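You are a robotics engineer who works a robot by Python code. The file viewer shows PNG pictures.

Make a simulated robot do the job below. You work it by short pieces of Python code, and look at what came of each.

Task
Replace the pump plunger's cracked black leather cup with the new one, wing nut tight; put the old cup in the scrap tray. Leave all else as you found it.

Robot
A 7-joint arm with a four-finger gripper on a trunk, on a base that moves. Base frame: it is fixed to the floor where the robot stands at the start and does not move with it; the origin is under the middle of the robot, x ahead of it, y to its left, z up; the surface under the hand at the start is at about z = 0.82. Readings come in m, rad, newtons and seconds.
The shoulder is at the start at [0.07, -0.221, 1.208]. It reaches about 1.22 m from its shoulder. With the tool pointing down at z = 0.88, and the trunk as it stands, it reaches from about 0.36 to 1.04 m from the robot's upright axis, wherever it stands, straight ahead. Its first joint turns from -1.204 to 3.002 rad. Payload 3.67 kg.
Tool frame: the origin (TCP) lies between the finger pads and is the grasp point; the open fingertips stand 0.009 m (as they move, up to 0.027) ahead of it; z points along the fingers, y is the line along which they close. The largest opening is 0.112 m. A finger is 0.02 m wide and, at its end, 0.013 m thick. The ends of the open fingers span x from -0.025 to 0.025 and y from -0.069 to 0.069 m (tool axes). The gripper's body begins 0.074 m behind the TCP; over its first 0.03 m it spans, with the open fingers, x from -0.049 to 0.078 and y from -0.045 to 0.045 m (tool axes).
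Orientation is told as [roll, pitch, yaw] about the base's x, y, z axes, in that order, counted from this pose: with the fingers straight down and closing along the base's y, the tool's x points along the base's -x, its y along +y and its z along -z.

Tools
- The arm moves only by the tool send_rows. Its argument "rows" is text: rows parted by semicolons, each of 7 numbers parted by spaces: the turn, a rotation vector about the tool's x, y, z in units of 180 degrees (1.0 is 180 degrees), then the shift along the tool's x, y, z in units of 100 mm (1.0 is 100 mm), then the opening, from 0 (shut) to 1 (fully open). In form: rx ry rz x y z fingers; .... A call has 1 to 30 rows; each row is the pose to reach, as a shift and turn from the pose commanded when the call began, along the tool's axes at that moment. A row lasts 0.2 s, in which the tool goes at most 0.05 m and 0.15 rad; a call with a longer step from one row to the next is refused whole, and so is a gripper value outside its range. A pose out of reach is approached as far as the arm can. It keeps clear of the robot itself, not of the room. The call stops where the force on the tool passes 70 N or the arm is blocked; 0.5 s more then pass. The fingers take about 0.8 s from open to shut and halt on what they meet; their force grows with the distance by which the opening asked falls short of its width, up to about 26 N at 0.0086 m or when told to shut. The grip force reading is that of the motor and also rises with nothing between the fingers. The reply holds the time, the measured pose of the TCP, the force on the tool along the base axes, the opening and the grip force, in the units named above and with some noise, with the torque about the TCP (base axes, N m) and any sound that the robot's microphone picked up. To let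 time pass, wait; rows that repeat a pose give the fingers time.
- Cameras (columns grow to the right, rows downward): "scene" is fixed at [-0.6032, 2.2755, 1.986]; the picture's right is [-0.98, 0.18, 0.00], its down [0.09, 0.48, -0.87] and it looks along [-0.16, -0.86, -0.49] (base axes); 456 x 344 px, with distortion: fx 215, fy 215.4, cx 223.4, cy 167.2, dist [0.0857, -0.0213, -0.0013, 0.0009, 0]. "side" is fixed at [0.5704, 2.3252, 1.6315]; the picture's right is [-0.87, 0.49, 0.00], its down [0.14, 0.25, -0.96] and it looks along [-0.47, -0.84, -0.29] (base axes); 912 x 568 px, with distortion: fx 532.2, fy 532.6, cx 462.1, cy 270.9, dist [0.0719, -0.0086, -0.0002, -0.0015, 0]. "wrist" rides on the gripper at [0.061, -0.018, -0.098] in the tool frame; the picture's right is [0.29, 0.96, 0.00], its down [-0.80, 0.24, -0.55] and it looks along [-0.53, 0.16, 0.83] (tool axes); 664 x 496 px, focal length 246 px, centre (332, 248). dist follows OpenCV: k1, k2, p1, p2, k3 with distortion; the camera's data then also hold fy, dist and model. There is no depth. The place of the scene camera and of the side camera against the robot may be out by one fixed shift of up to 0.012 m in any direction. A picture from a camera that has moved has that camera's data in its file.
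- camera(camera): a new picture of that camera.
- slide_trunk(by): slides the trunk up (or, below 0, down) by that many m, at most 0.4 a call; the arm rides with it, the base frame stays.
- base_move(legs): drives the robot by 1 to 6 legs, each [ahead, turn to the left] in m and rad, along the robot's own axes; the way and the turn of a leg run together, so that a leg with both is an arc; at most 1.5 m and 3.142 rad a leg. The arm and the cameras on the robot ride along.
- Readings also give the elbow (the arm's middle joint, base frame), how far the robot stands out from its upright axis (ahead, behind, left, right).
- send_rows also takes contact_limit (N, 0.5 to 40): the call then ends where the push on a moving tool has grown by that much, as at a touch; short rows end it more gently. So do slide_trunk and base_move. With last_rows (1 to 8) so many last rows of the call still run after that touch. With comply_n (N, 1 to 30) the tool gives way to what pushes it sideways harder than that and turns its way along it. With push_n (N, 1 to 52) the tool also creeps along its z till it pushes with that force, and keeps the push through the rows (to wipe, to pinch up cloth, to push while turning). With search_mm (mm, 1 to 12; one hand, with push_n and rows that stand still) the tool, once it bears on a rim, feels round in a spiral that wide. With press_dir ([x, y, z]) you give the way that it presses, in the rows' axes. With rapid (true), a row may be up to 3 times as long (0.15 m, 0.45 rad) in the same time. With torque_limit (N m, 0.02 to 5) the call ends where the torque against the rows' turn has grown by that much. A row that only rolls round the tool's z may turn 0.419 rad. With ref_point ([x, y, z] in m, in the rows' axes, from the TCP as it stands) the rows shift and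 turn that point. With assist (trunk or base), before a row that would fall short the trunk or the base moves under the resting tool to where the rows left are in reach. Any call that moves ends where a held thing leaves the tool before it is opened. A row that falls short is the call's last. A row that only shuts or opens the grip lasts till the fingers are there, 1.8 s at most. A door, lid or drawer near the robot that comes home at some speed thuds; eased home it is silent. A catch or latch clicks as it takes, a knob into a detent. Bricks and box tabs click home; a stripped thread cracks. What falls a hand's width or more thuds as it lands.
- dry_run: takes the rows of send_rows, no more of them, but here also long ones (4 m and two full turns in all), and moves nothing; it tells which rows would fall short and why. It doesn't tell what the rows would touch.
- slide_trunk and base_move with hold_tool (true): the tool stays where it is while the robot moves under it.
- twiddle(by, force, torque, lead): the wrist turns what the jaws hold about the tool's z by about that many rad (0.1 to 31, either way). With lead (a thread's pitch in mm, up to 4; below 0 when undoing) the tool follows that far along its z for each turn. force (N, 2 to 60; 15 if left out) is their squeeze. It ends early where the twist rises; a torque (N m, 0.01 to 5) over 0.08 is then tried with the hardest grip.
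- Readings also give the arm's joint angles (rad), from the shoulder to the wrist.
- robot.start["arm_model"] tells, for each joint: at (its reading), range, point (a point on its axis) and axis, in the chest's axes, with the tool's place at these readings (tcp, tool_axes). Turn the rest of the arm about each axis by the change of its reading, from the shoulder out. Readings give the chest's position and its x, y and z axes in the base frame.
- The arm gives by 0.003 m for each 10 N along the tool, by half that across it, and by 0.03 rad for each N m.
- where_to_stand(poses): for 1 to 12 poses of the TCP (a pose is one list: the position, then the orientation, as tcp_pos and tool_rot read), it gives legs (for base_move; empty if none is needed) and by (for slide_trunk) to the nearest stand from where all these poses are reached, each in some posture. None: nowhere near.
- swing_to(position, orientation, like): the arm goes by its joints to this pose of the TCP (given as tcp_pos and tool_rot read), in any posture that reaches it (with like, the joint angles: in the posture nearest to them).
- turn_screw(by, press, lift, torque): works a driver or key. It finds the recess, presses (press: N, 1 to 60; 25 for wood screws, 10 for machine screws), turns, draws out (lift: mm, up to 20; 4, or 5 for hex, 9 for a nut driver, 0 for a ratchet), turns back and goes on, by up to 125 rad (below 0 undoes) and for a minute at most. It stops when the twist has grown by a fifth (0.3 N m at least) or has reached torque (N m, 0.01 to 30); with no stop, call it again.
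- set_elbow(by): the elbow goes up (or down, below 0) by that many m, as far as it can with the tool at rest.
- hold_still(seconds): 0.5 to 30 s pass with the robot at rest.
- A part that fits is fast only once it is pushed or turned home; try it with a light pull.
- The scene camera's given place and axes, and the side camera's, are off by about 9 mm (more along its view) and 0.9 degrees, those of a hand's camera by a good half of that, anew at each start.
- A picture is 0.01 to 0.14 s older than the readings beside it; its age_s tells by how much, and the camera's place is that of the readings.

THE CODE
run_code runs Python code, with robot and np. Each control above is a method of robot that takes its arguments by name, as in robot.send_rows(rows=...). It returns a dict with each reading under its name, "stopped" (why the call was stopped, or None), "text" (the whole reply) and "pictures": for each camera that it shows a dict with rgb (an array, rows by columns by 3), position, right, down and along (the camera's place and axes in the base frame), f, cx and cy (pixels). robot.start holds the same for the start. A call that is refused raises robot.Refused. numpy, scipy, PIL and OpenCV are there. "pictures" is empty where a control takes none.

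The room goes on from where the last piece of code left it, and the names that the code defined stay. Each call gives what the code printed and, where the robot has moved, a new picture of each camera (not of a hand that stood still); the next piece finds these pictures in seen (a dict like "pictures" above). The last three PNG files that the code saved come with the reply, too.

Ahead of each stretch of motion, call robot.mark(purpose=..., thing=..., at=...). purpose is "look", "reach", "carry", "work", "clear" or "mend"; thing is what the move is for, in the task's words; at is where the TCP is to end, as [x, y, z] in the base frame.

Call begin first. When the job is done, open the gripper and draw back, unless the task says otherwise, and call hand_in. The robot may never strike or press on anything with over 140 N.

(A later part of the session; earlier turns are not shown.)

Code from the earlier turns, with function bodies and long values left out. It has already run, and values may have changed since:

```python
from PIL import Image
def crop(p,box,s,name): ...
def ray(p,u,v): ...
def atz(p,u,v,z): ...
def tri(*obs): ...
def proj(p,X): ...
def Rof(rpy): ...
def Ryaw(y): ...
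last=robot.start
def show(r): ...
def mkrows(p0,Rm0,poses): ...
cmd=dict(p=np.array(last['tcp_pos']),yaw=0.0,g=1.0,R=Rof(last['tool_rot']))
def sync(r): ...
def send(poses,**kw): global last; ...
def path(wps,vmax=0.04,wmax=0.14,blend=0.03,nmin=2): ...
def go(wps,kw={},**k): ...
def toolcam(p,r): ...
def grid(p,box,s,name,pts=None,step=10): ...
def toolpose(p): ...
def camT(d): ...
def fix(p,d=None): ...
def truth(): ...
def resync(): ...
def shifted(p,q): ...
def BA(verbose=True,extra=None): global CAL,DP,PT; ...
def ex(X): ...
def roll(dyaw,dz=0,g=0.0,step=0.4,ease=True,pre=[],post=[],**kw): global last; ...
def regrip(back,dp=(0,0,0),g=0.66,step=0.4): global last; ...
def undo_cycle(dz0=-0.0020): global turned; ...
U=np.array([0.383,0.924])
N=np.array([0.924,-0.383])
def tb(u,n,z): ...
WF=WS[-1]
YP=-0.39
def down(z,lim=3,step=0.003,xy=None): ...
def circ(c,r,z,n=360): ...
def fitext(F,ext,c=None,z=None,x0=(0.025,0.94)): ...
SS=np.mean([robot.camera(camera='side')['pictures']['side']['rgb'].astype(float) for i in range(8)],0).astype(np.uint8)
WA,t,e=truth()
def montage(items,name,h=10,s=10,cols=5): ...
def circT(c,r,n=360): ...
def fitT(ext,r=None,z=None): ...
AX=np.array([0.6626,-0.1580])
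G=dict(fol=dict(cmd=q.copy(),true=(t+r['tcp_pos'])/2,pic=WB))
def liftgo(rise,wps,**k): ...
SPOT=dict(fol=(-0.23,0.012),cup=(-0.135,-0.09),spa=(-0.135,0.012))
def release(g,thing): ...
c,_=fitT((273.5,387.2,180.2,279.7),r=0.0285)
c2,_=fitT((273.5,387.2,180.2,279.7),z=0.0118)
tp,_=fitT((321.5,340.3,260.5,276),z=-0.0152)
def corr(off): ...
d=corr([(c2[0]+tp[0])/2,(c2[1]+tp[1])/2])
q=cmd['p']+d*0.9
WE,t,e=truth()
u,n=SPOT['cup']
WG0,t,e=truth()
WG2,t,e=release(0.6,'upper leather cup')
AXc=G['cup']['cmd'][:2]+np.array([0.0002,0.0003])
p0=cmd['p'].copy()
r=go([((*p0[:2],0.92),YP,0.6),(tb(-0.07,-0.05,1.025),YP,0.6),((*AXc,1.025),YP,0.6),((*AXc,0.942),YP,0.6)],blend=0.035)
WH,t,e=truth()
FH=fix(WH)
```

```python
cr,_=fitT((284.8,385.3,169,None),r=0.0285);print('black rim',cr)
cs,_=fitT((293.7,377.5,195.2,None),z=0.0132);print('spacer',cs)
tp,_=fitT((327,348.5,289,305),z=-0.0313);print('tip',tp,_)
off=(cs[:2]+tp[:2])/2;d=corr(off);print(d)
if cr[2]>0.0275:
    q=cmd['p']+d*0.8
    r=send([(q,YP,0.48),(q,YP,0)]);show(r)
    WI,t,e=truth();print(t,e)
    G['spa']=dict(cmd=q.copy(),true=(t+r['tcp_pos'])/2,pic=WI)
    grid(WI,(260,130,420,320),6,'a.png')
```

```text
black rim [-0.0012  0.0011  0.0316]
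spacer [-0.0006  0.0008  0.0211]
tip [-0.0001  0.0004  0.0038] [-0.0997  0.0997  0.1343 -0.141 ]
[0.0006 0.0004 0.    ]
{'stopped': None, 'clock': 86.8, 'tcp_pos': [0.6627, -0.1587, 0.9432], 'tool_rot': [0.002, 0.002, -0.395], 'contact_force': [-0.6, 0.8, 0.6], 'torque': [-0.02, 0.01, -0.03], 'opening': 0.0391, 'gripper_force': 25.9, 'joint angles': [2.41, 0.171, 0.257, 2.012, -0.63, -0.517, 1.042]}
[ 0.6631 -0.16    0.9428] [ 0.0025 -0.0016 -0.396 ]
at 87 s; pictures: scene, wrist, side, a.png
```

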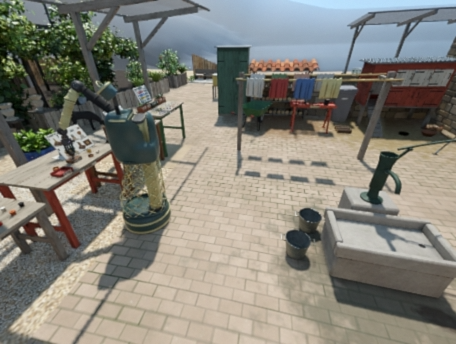

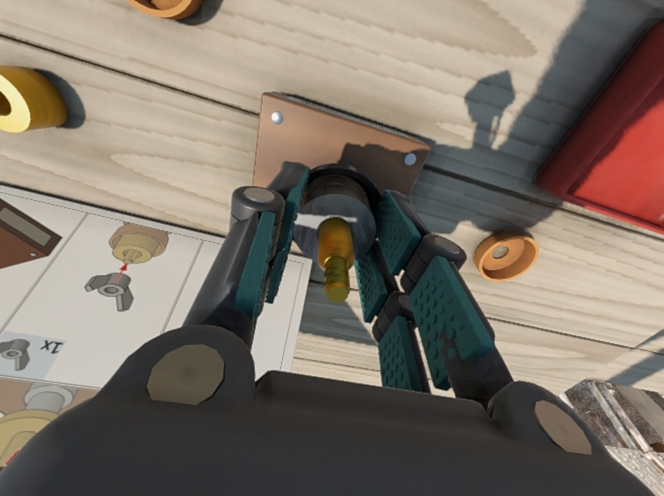

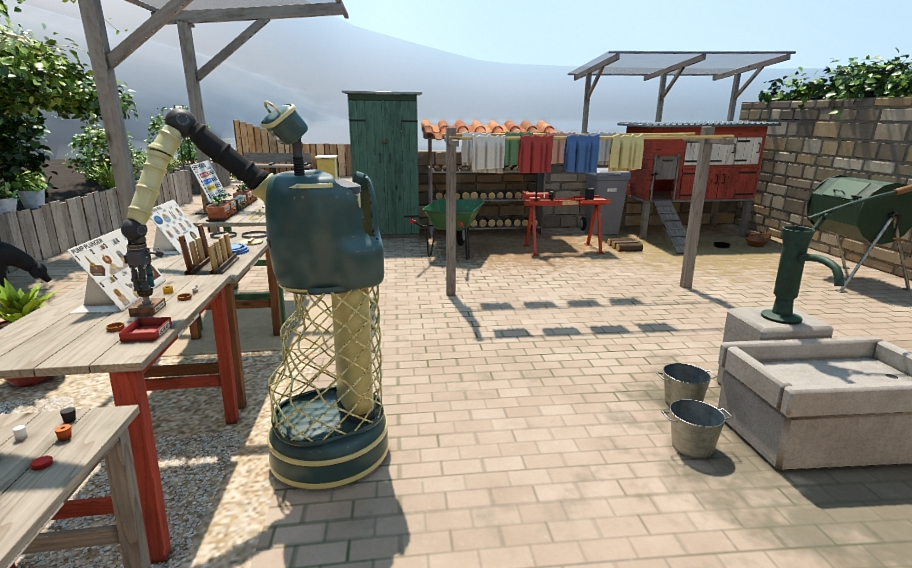

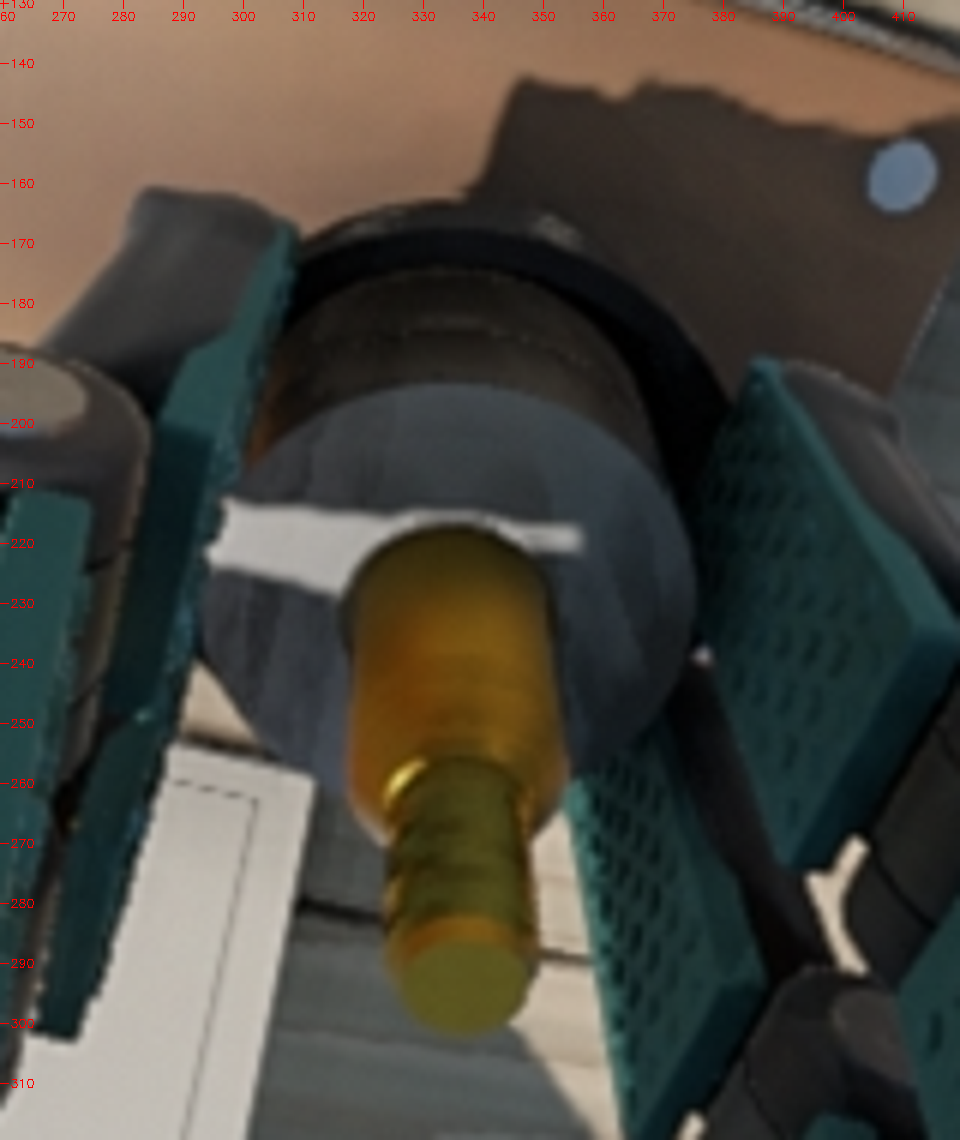

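```python
u,n=SPOT['spa']
robot.mark(purpose='carry',thing='spacer',at=tb(u,n,0.865).tolist())
r=liftgo(0.082,[((*cmd['p'][:2],1.045),YP,0),(tb(u+0.02,n,1.03),YP,0),(tb(u,n,0.95),YP,0),(tb(u,n,0.88),YP,0)],blend=0.04)
WJ0,t,e=truth();print(t,e)
if not r['stopped'] and r['opening']>0.035:
    r=down(0.85,step=0.003)
    WJ1,t,e=truth();print(t,e,cmd['p'])
    G['spa'].update(park=cmd['p'].copy(),parktrue=(t+r['tcp_pos'])/2,pic2=WJ1)
    grid(WJ1,(260,130,420,300),6,'b.png')
# tray from earlier views
FF=fix(WF)
grid(WF,(25,170,225,290),5,'a.png')
grid(WA,(500,0,664,240),4,'c.png')
```

```text
{'stopped': None, 'clock': 90.5, 'tcp_pos': [0.6204, -0.2854, 0.8802], 'tool_rot': [0.002, 0.002, -0.395], 'contact_force': [-0.7, -0.4, -2.1], 'torque': [-0.02, -0.01, -0.01], 'opening': 0.0391, 'gripper_force': 25.8, 'joint angles': [2.374, 0.291, 0.056, 2.096, -0.764, -0.36, 0.96]}
[ 0.6217 -0.2856  0.8796] [ 0.0032 -0.0005 -0.3972]
{'stopped': "stopped in row 8: the force on the tool changed by as much as was asked; the commanded pose now lies on the row's line, as far along as the tool got", 'clock': 92.6, 'tcp_pos': [0.6208, -0.2866, 0.8627], 'tool_rot': [0.002, 0.002, -0.395], 'contact_force': [0.1, 0.0, -0.4], 'torque': [0.0, 0.01, 0.02], 'opening': 0.0391, 'gripper_force': 25.7, 'joint angles': [2.342, 0.286, 0.052, 2.086, -0.782, -0.337, 0.976]}
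[ 0.6213 -0.2862  0.8623] [ 0.0018 -0.     -0.397 ] [ 0.622  -0.2873  0.8625]
at 93 s; pictures: scene, wrist, side, b.png, a.png, c.png
```

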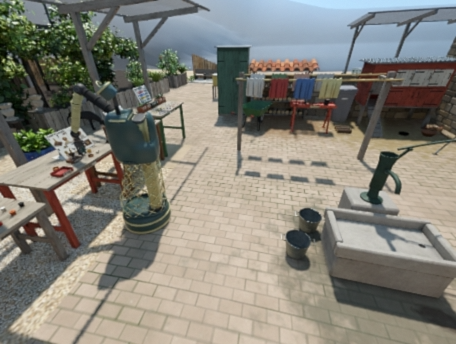

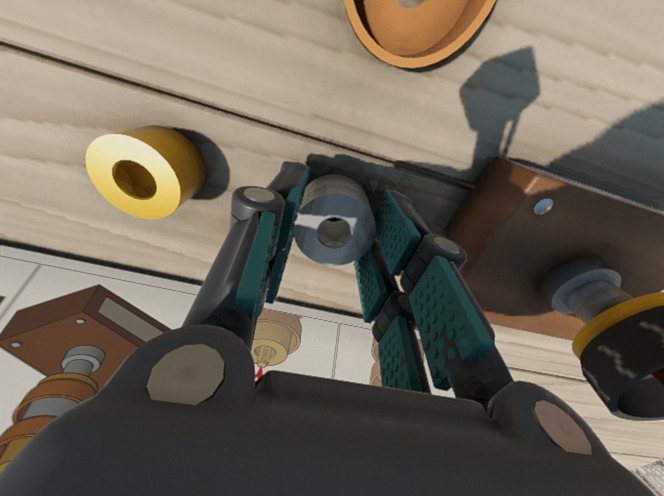

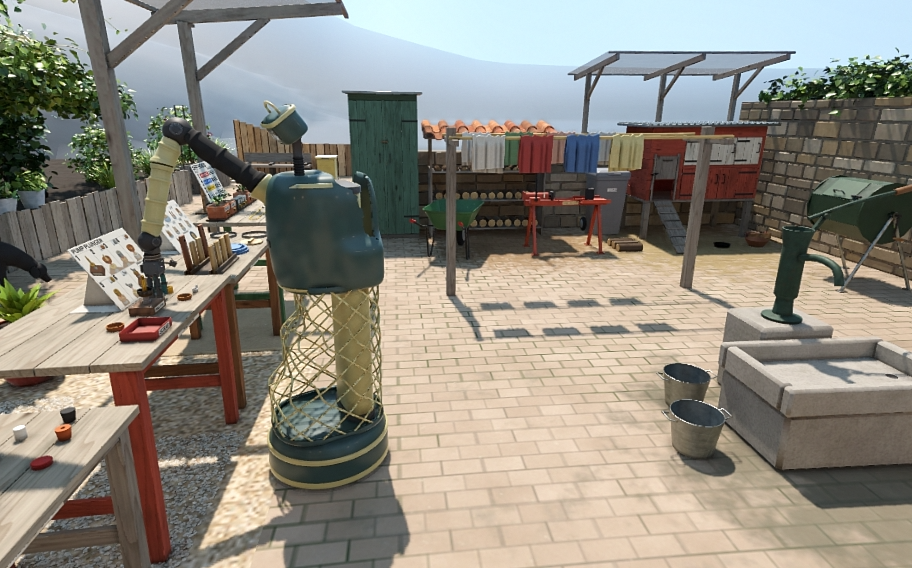

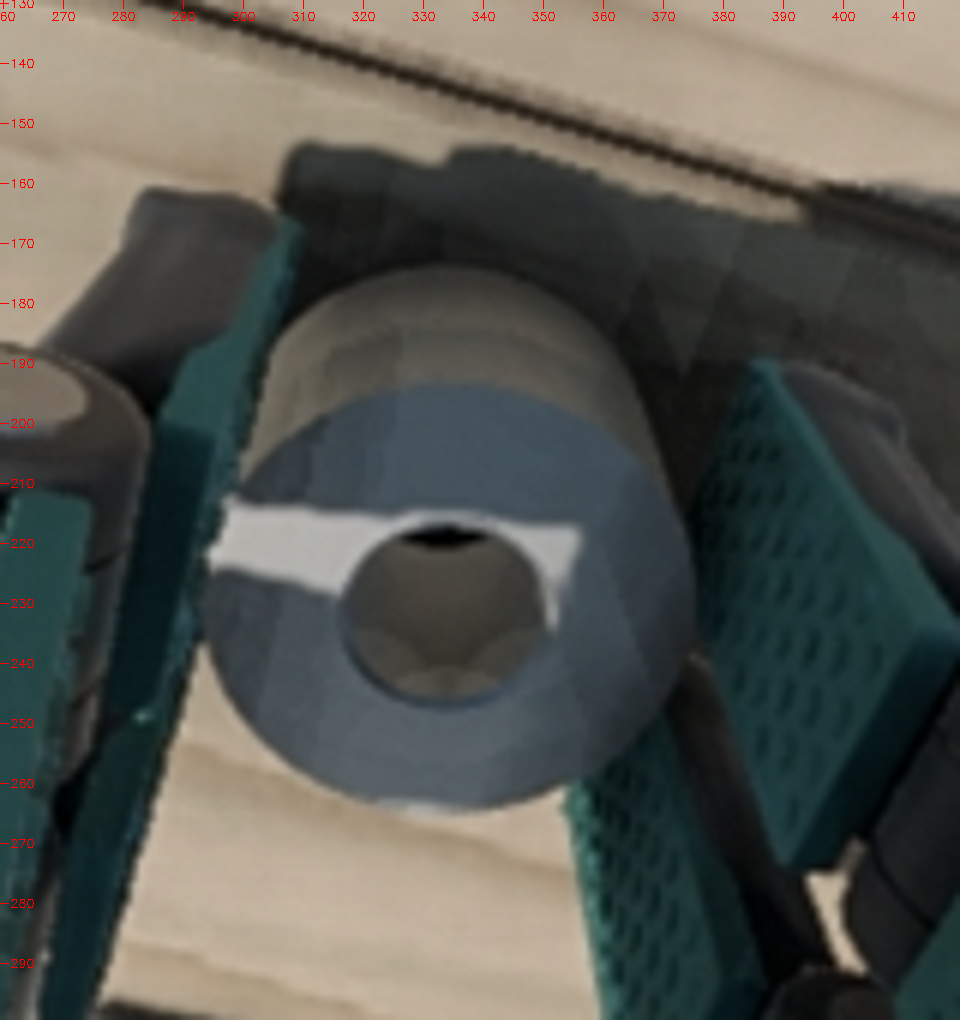

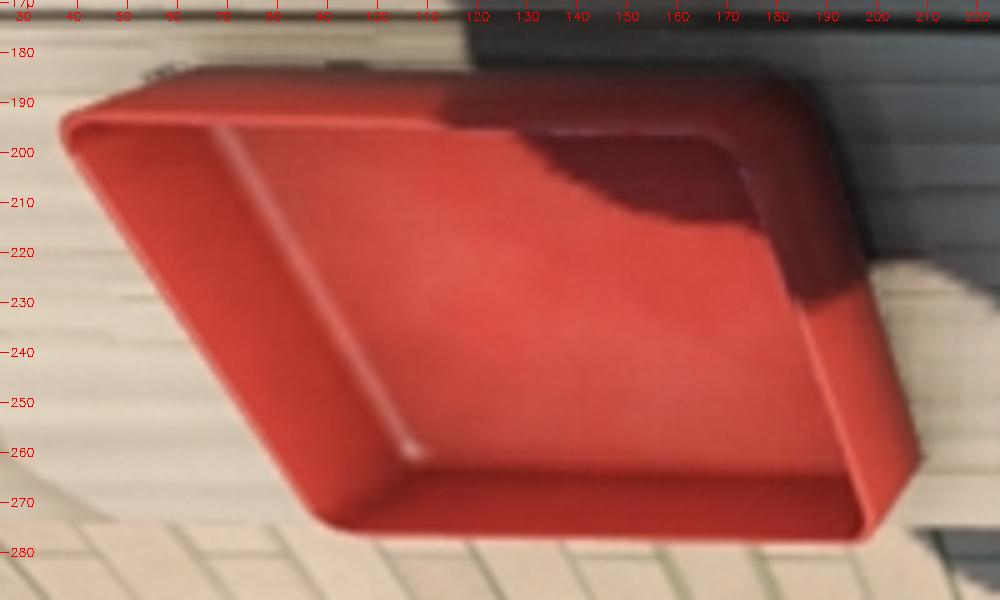

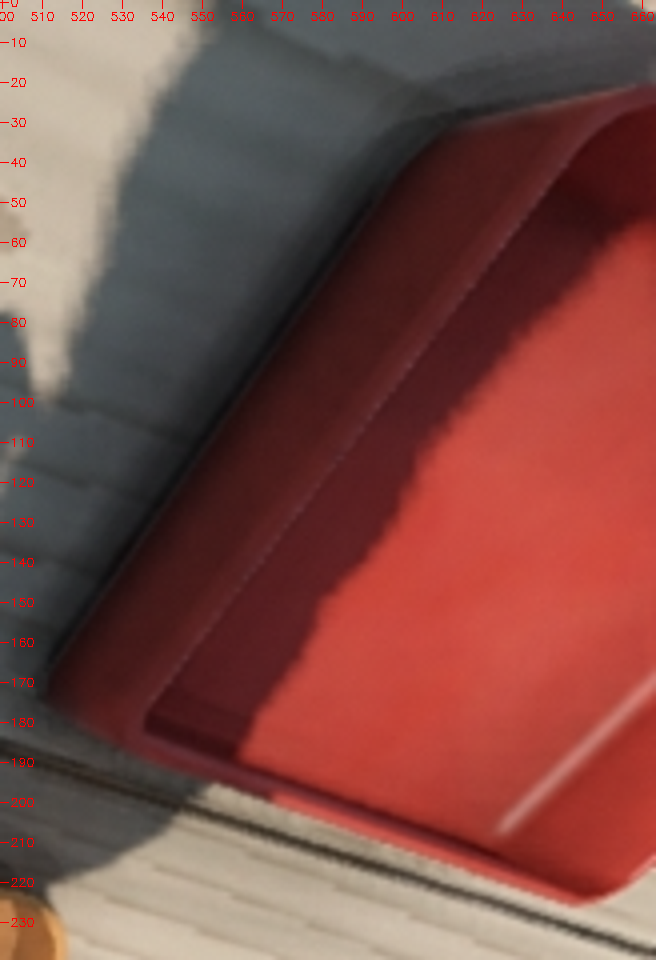

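```python
FA=fix(WA)
print(tri((FF,172,196),(FA,533,183)),tri((FF,34,194),(FA,646,227)))
for uv in[(34,194),(172,196),(199,278),(89,276)]:
    q=atz(FF,*uv,0.85);print(q,(q[:2]-AX)@U,(q[:2]-AX)@N)
WJ2,t,e=release(0.5,'spacer');G['spa']['pic3']=WJ2
AXc=G['spa']['cmd'][:2].copy();print(AXc)
robot.mark(purpose='reach',thing='cracked black leather cup',at=[*AX,0.925])
p0=cmd['p'].copy()
r=go([((*p0[:2],0.97),YP,0.52),(tb(-0.09,0.008,1.025),YP,0.66),((*AXc,1.025),YP,0.68),((*AXc,0.925),YP,0.68)],blend=0.035)
WK,t,e=truth();print(t,e)
grid(WK,(260,130,420,350),5,'a.png')
```

```text
(array([0.6923, 0.0225, 0.8503]), [0.0017, 0.0017]) (array([0.7494, 0.1504, 0.8556]), [0.0003, 0.0003])
[0.75   0.1581 0.85  ] 0.32553267647623424 -0.0403137103784726
[0.6925 0.0205 0.85  ] 0.1763934093396168 -0.040733125463315804
[0.5852 0.0689 0.85  ] 0.1799672260363622 -0.1584035762899066
[0.6434 0.2038 0.85  ] 0.32694161993361465 -0.15628519849246286
{'stopped': None, 'clock': 93.1, 'tcp_pos': [0.6211, -0.2867, 0.863], 'tool_rot': [0.002, 0.002, -0.395], 'contact_force': [-0.7, 0.1, 0.2], 'torque': [0.01, -0.01, 0.04], 'opening': 0.0561, 'gripper_force': 0.1, 'joint angles': [2.342, 0.286, 0.054, 2.086, -0.78, -0.337, 0.976]}
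[ 0.6636 -0.1601]
{'stopped': None, 'clock': 95.9, 'tcp_pos': [0.6641, -0.1583, 0.9264], 'tool_rot': [0.002, 0.004, -0.397], 'contact_force': [0.3, -0.2, 0.5], 'torque': [-0.02, -0.01, 0.02], 'opening': 0.0765, 'gripper_force': 0.1, 'joint angles': [2.384, 0.155, 0.244, 2.009, -0.625, -0.487, 1.04]}
[ 0.6641 -0.1577  0.9242] [ 0.0025 -0.0001 -0.3978]
at 96 s; pictures: scene, wrist, side, a.png
```

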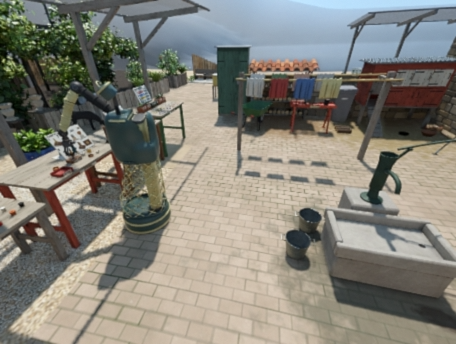

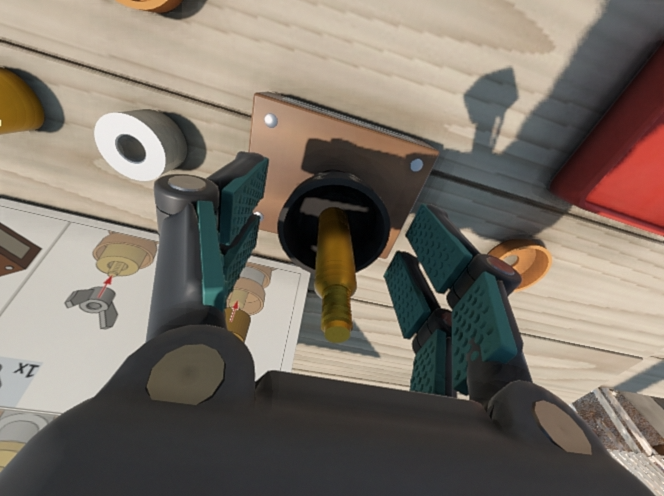

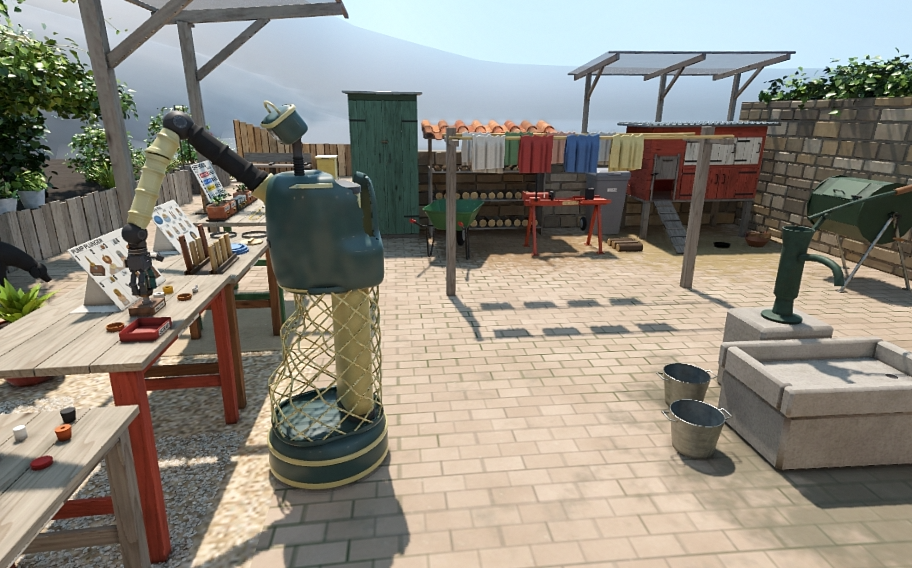

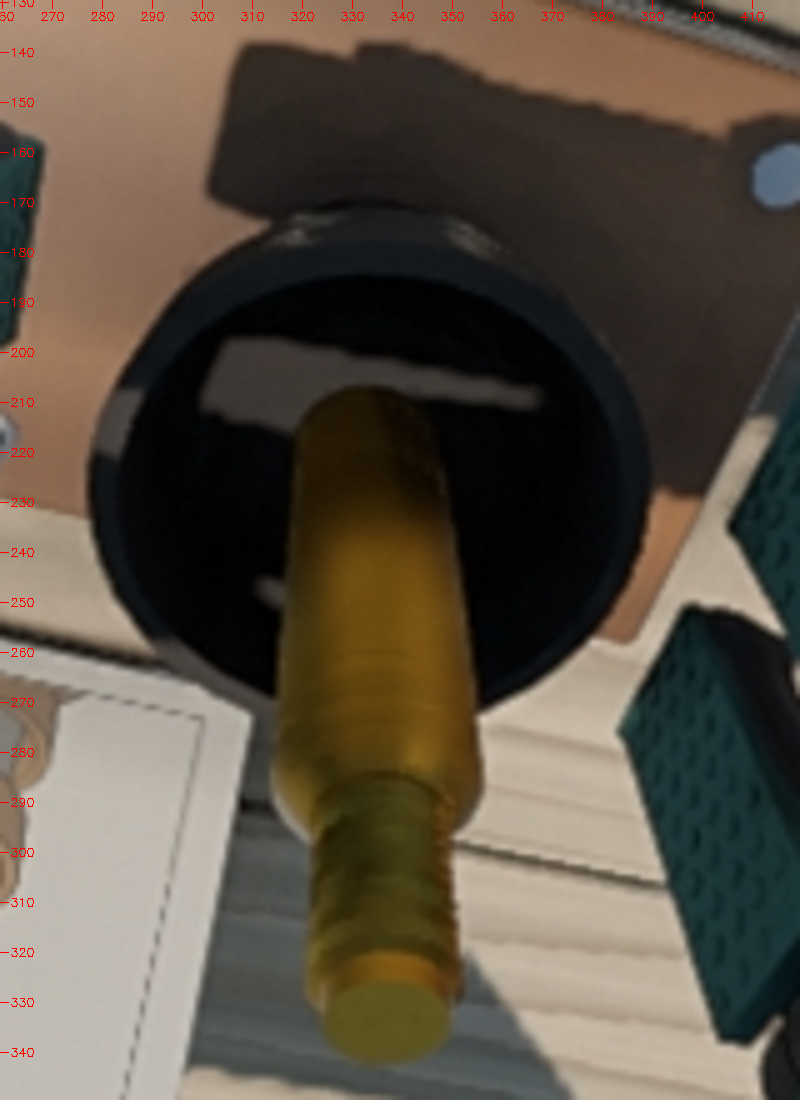

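```python
print(fitT((277,389.8,177.5,None),r=0.0285),fitT((323.8,349.7,325.3,342.5),z=-0.0477))
q=cmd['p']+[0,0,-0.0008]
r=send([(q,YP,0.58),(q,YP,0)]);show(r)
WL,t,e=truth();print(t,e)
G['old']=dict(cmd=q.copy(),true=(t+r['tcp_pos'])/2,pic=WL)
grid(WL,(260,130,420,350),5,'a.png')
u,n=0.252,-0.099
if r['opening']>0.05:
    robot.mark(purpose='carry',thing='cracked black leather cup',at=tb(u,n,0.852).tolist())
    r=liftgo(0.085,[((*cmd['p'][:2],1.03),YP,0),(tb(u-0.05,n+0.02,1.0),YP,0),(tb(u,n,0.93),YP,0),(tb(u,n,0.868),YP,0)],blend=0.05)
    WM0,t,e=truth();print(t,e)
```

```text
(array([-0.0005, -0.0004,  0.0143]), array([0., 0., 0.])) (array([ 0.0008, -0.0007,  0.0039]), array([-0.131 ,  0.131 ,  0.1983, -0.2103]))
{'stopped': None, 'clock': 97.2, 'tcp_pos': [0.6643, -0.159, 0.9251], 'tool_rot': [0.002, 0.004, -0.397], 'contact_force': [-0.2, 0.3, 1.1], 'torque': [-0.02, -0.01, 0.0], 'opening': 0.0544, 'gripper_force': 26.0, 'joint angles': [2.382, 0.155, 0.244, 2.005, -0.625, -0.489, 1.038]}
[ 0.6642 -0.1592  0.9252] [ 0.0018  0.0021 -0.3982]
{'stopped': None, 'clock': 101.5, 'tcp_pos': [0.6689, 0.1168, 0.8694], 'tool_rot': [0.002, 0.004, -0.397], 'contact_force': [-0.3, -0.1, -0.8], 'torque': [0.0, -0.02, 0.03], 'opening': 0.0544, 'gripper_force': 25.4, 'joint angles': [2.236, -0.244, 0.464, 1.752, -0.449, -0.522, 1.267]}
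[0.6688 0.1172 0.8693] [ 0.0047  0.0002 -0.397 ]
at 102 s; pictures: scene, wrist, side, a.png
```

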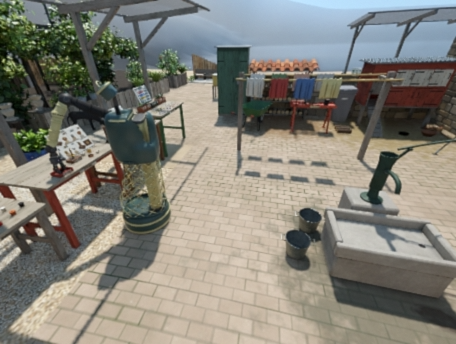

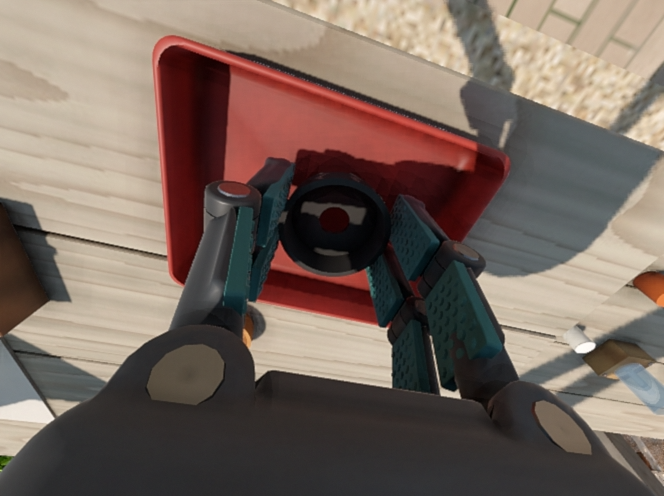

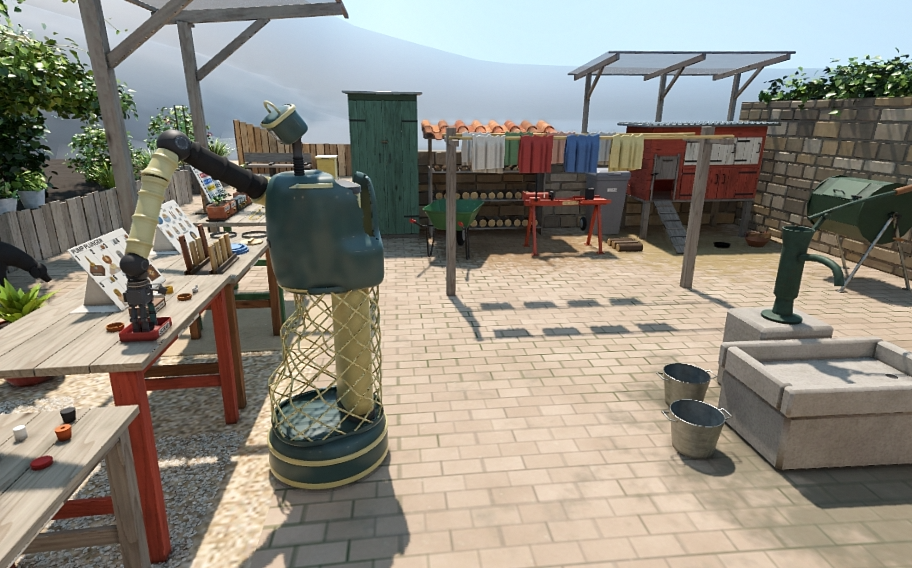

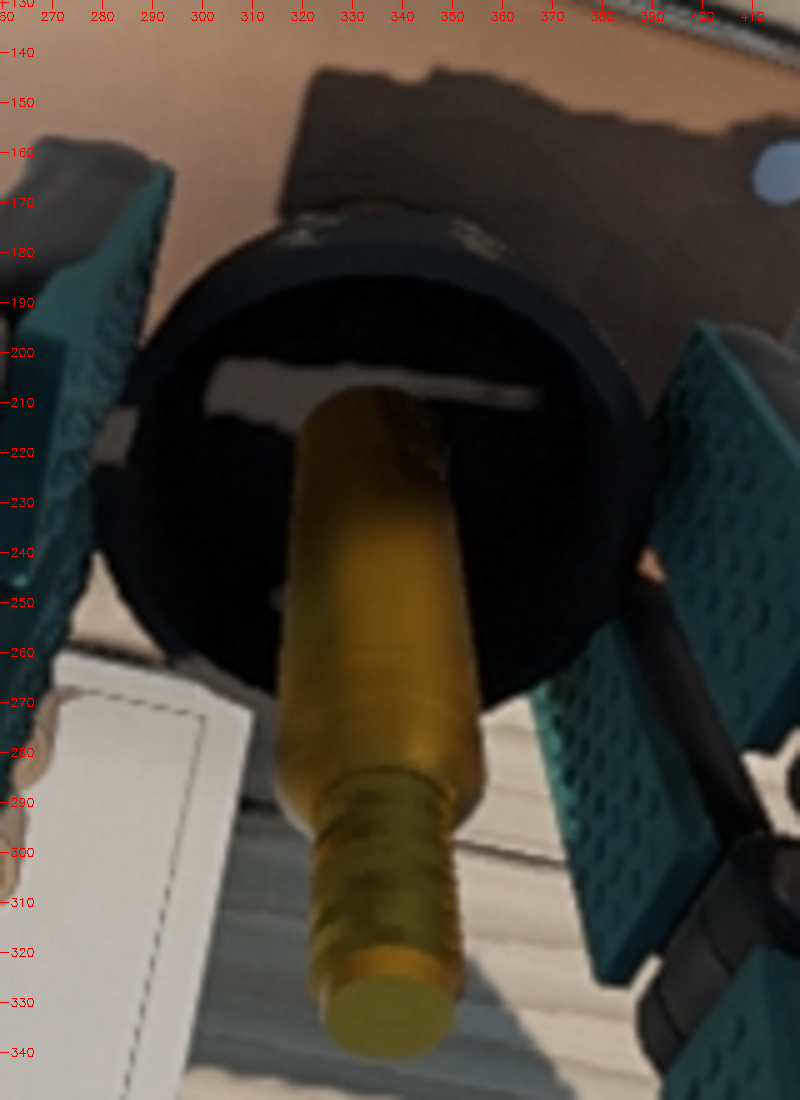

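```python
r=down(0.843,step=0.003)
print(truth()[1],cmd['p'])
WM2,t,e=release(0.6,'cracked black leather cup')
NC=PT['newhole'][:2]+[-0.001,-0.002]
robot.mark(purpose='reach',thing='new leather cup',at=[*PT['newhole'][:2],0.85])
p0=cmd['p'].copy()
r=go([((*p0[:2],0.915),YP,0.6),((*NC,0.915),YP,0.74),((*NC,0.851),YP,0.74)],blend=0.03)
WO,t,e=truth();print(t,e)
grid(WO,(260,130,420,300),6,'a.png')
```

```text
{'stopped': "stopped in row 7: the force on the tool changed by as much as was asked; the commanded pose now lies on the row's line, as far along as the tool got", 'clock': 103.5, 'tcp_pos': [0.6681, 0.1147, 0.8539], 'tool_rot': [0.002, 0.004, -0.397], 'contact_force': [-0.4, 0.0, 1.3], 'torque': [-0.02, -0.04, 0.01], 'opening': 0.0544, 'gripper_force': 25.6, 'joint angles': [2.211, -0.25, 0.452, 1.747, -0.464, -0.504, 1.276]}
[0.6703 0.1138 0.8538] [0.6676 0.1128 0.8539]
{'stopped': None, 'clock': 104.0, 'tcp_pos': [0.6684, 0.1131, 0.8549], 'tool_rot': [0.002, 0.004, -0.397], 'contact_force': [-0.2, -0.2, 0.4], 'torque': [0.01, 0.01, -0.01], 'opening': 0.0672, 'gripper_force': 0.1, 'joint angles': [2.211, -0.251, 0.452, 1.749, -0.463, -0.503, 1.278]}
{'stopped': None, 'clock': 106.0, 'tcp_pos': [0.7691, 0.0089, 0.8555], 'tool_rot': [0.017, -0.005, -0.399], 'contact_force': [2.5, 1.2, 8.2], 'torque': [0.34, -0.29, -0.08], 'opening': 0.0843, 'gripper_force': 3.2, 'joint angles': [2.131, -0.065, 0.382, 1.618, -0.518, -0.59, 1.101]}
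[0.7678 0.0086 0.8556] [ 0.0173 -0.0074 -0.3995]
at 106 s; pictures: scene, wrist, side, a.png
```

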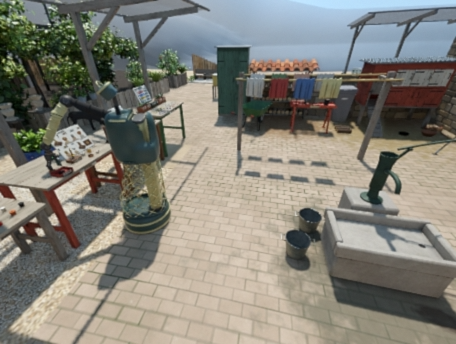

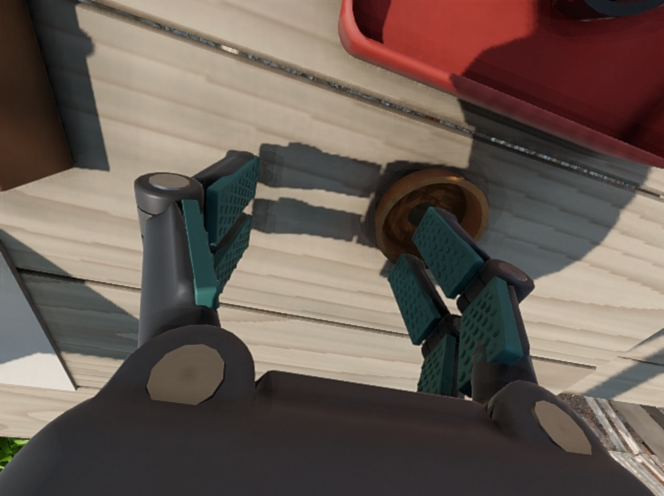

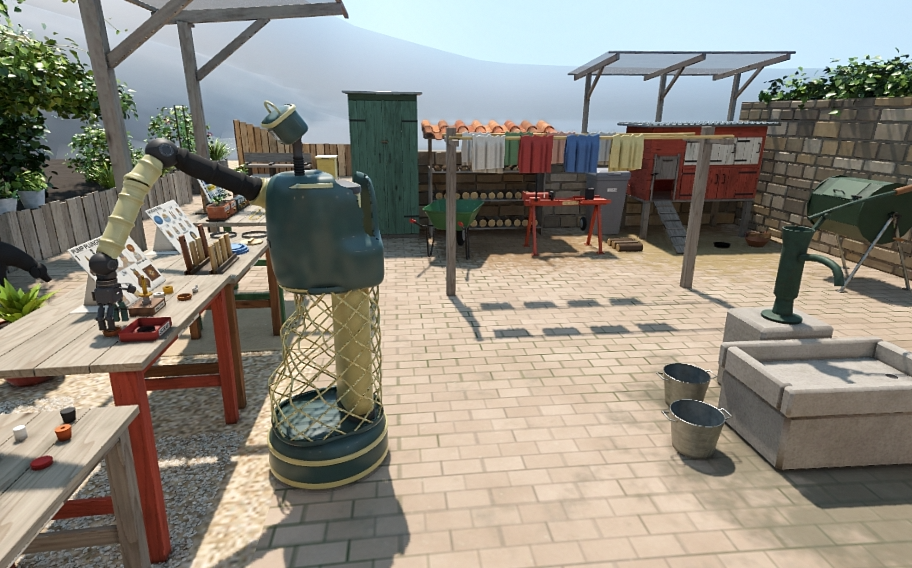

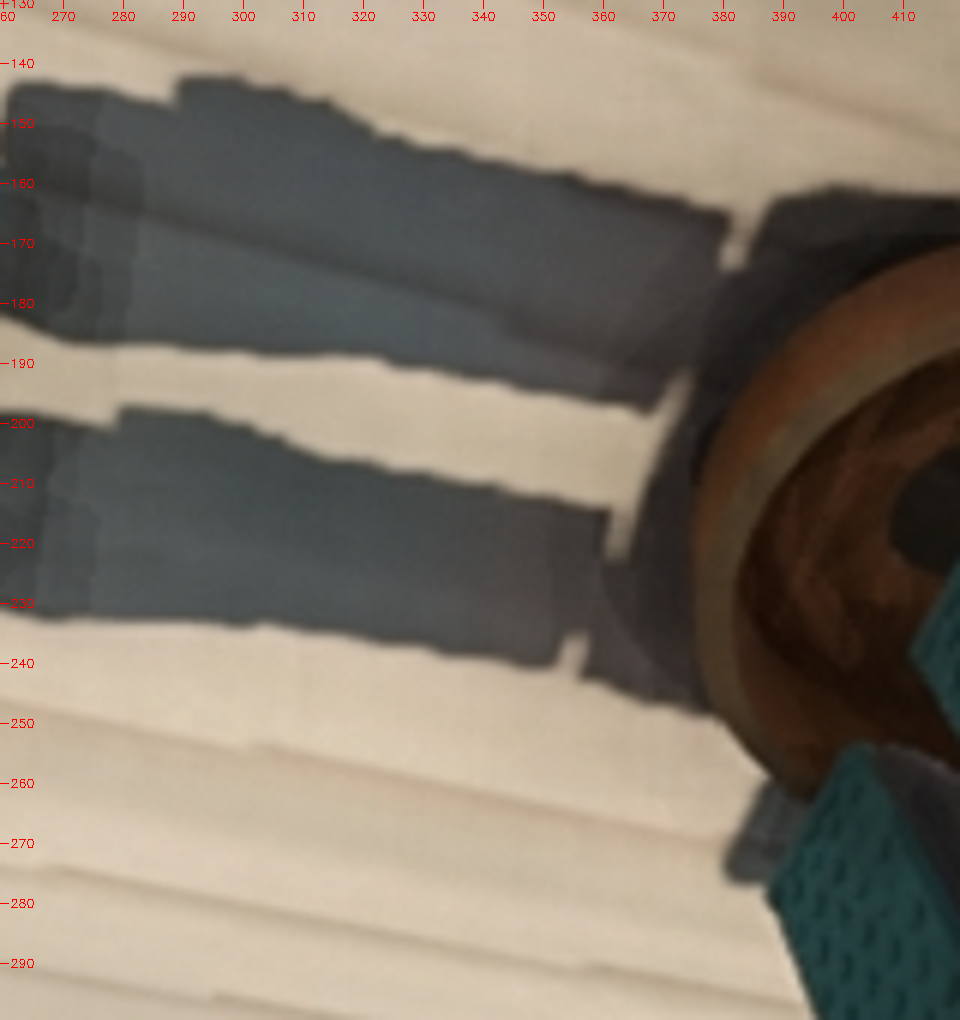

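```python
FO=fix(WO)
print('card corner',atz(FO,75,388,.82),'base corner',atz(FO,75,167,.82))
print('cup now',atz(FO,433,225,.836),atz(FO,421,215,.823))
for nm,p,uv in[('WK',WK,(511,260)),('WI',WI,(501,254))]: print(nm,atz(fix(p),*uv,.823))
print(last['text'])
grid(WO,(350,140,520,310),6,'a.png')
im=np.hstack([WM0['rgb'],WM2['rgb']]);Image.fromarray(im).save('b.png')
a=Image.fromarray(SS).crop((85,295,185,350)).resize((1000,550),Image.BICUBIC);b=Image.fromarray(seen['side']['rgb']).crop((85,295,185,350)).resize((1000,550),Image.BICUBIC)
Image.fromarray(np.vstack([a,b])).save('c.png')
```

```text
card corner [ 0.926 -0.264  0.82 ] base corner [ 0.7263 -0.1183  0.82  ]
cup now [0.7729 0.0609 0.836 ] [0.7733 0.0588 0.823 ]
WK [0.7653 0.0107 0.823 ]
WI [0.7702 0.0112 0.823 ]
clock: 106.0
tcp_pos: [0.7691, 0.0089, 0.8555]
tool_rot: [0.017, -0.005, -0.399]
contact_force: [2.5, 1.2, 8.2]
torque: [0.34, -0.29, -0.08]
opening: 0.0843
gripper_force: 3.2
joint angles: [2.131, -0.065, 0.382, 1.618, -0.518, -0.59, 1.101]
elbow: [0.5279, -0.1723, 1.4551]
joints allow a turn about the tool's z of: [1.92, -4.538]
trunk travel left (down, up): [-0.656, 0.184]
robot x, y, heading: [0.0011, -0.0008, 0.001]
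stands out: [0.836, 0.28, 0.3, 0.3]
chest position: [0.0004, -0.0012, 1.206]
chest axes: [[1.0, -0.0001, 0.0002], [0.0001, 1.0, 0.0004], [-0.0002, -0.0004, 1.0]]
at 106 s; pictures: a.png, b.png, c.png
```

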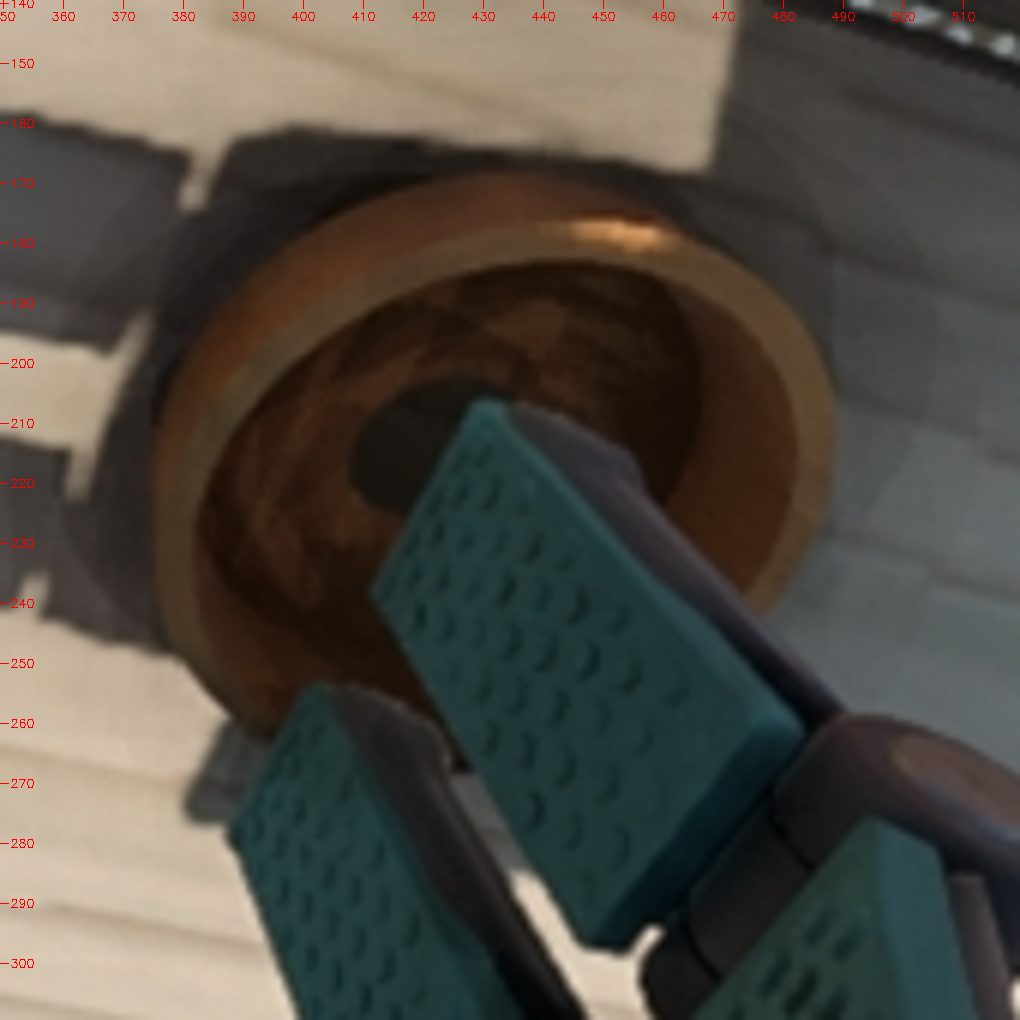

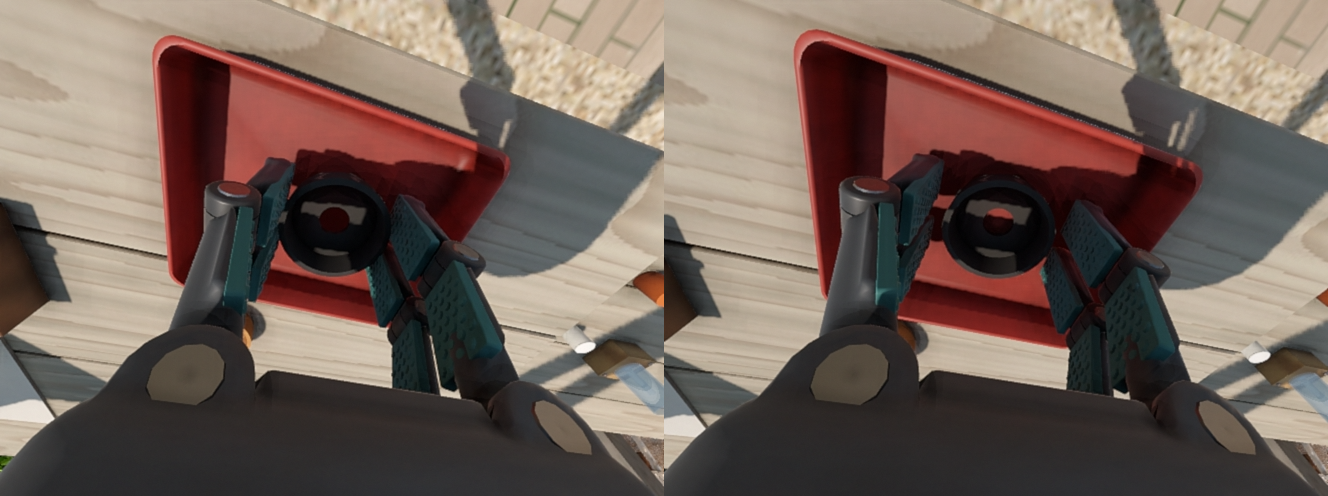

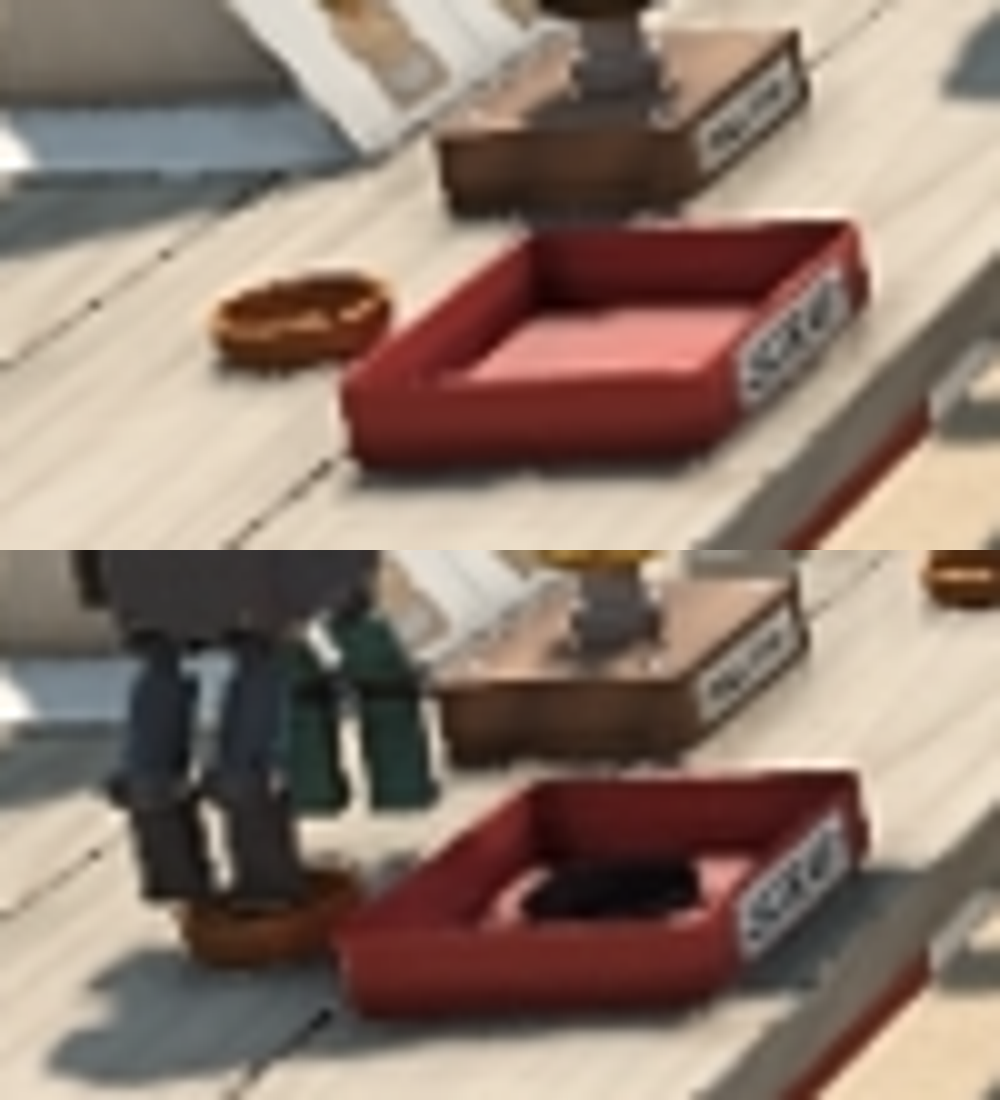

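```python
print('cup edge in WM2',atz(fix(WM2),255,335,.83))
c,_=fitext(FO,(376.5,488.7,176,None),z=0.836,x0=(0.0285,0.773,0.06));print(c,_)
NC=c[1:]+[-0.001,-0.001]
robot.mark(purpose='mend',thing='new leather cup',at=[*c[1:],0.875])
p0=cmd['p'].copy()
r=go([((*p0[:2],0.885),YP,0.74),((*NC,0.885),YP,0.74),((*NC,0.872),YP,0.74)],blend=0.012,vmax=0.022)
WO2,t,e=truth();print(t,e)
grid(WO2,(260,130,420,300),6,'a.png')
```

```text
cup edge in WM2 [0.7535 0.0473 0.83  ]
[0.0293 0.7761 0.0604] [ 0. -0.  0.]
{'stopped': None, 'clock': 107.8, 'tcp_pos': [0.7766, 0.0603, 0.8722], 'tool_rot': [0.002, 0.002, -0.396], 'contact_force': [0.4, 0.5, 0.2], 'torque': [0.03, 0.01, 0.0], 'opening': 0.0831, 'gripper_force': 0.2, 'joint angles': [2.129, -0.126, 0.424, 1.543, -0.485, -0.667, 1.122]}
[0.7771 0.0596 0.8717] [ 0.0018 -0.0024 -0.3967]
at 108 s; pictures: scene, wrist, side, a.png
```

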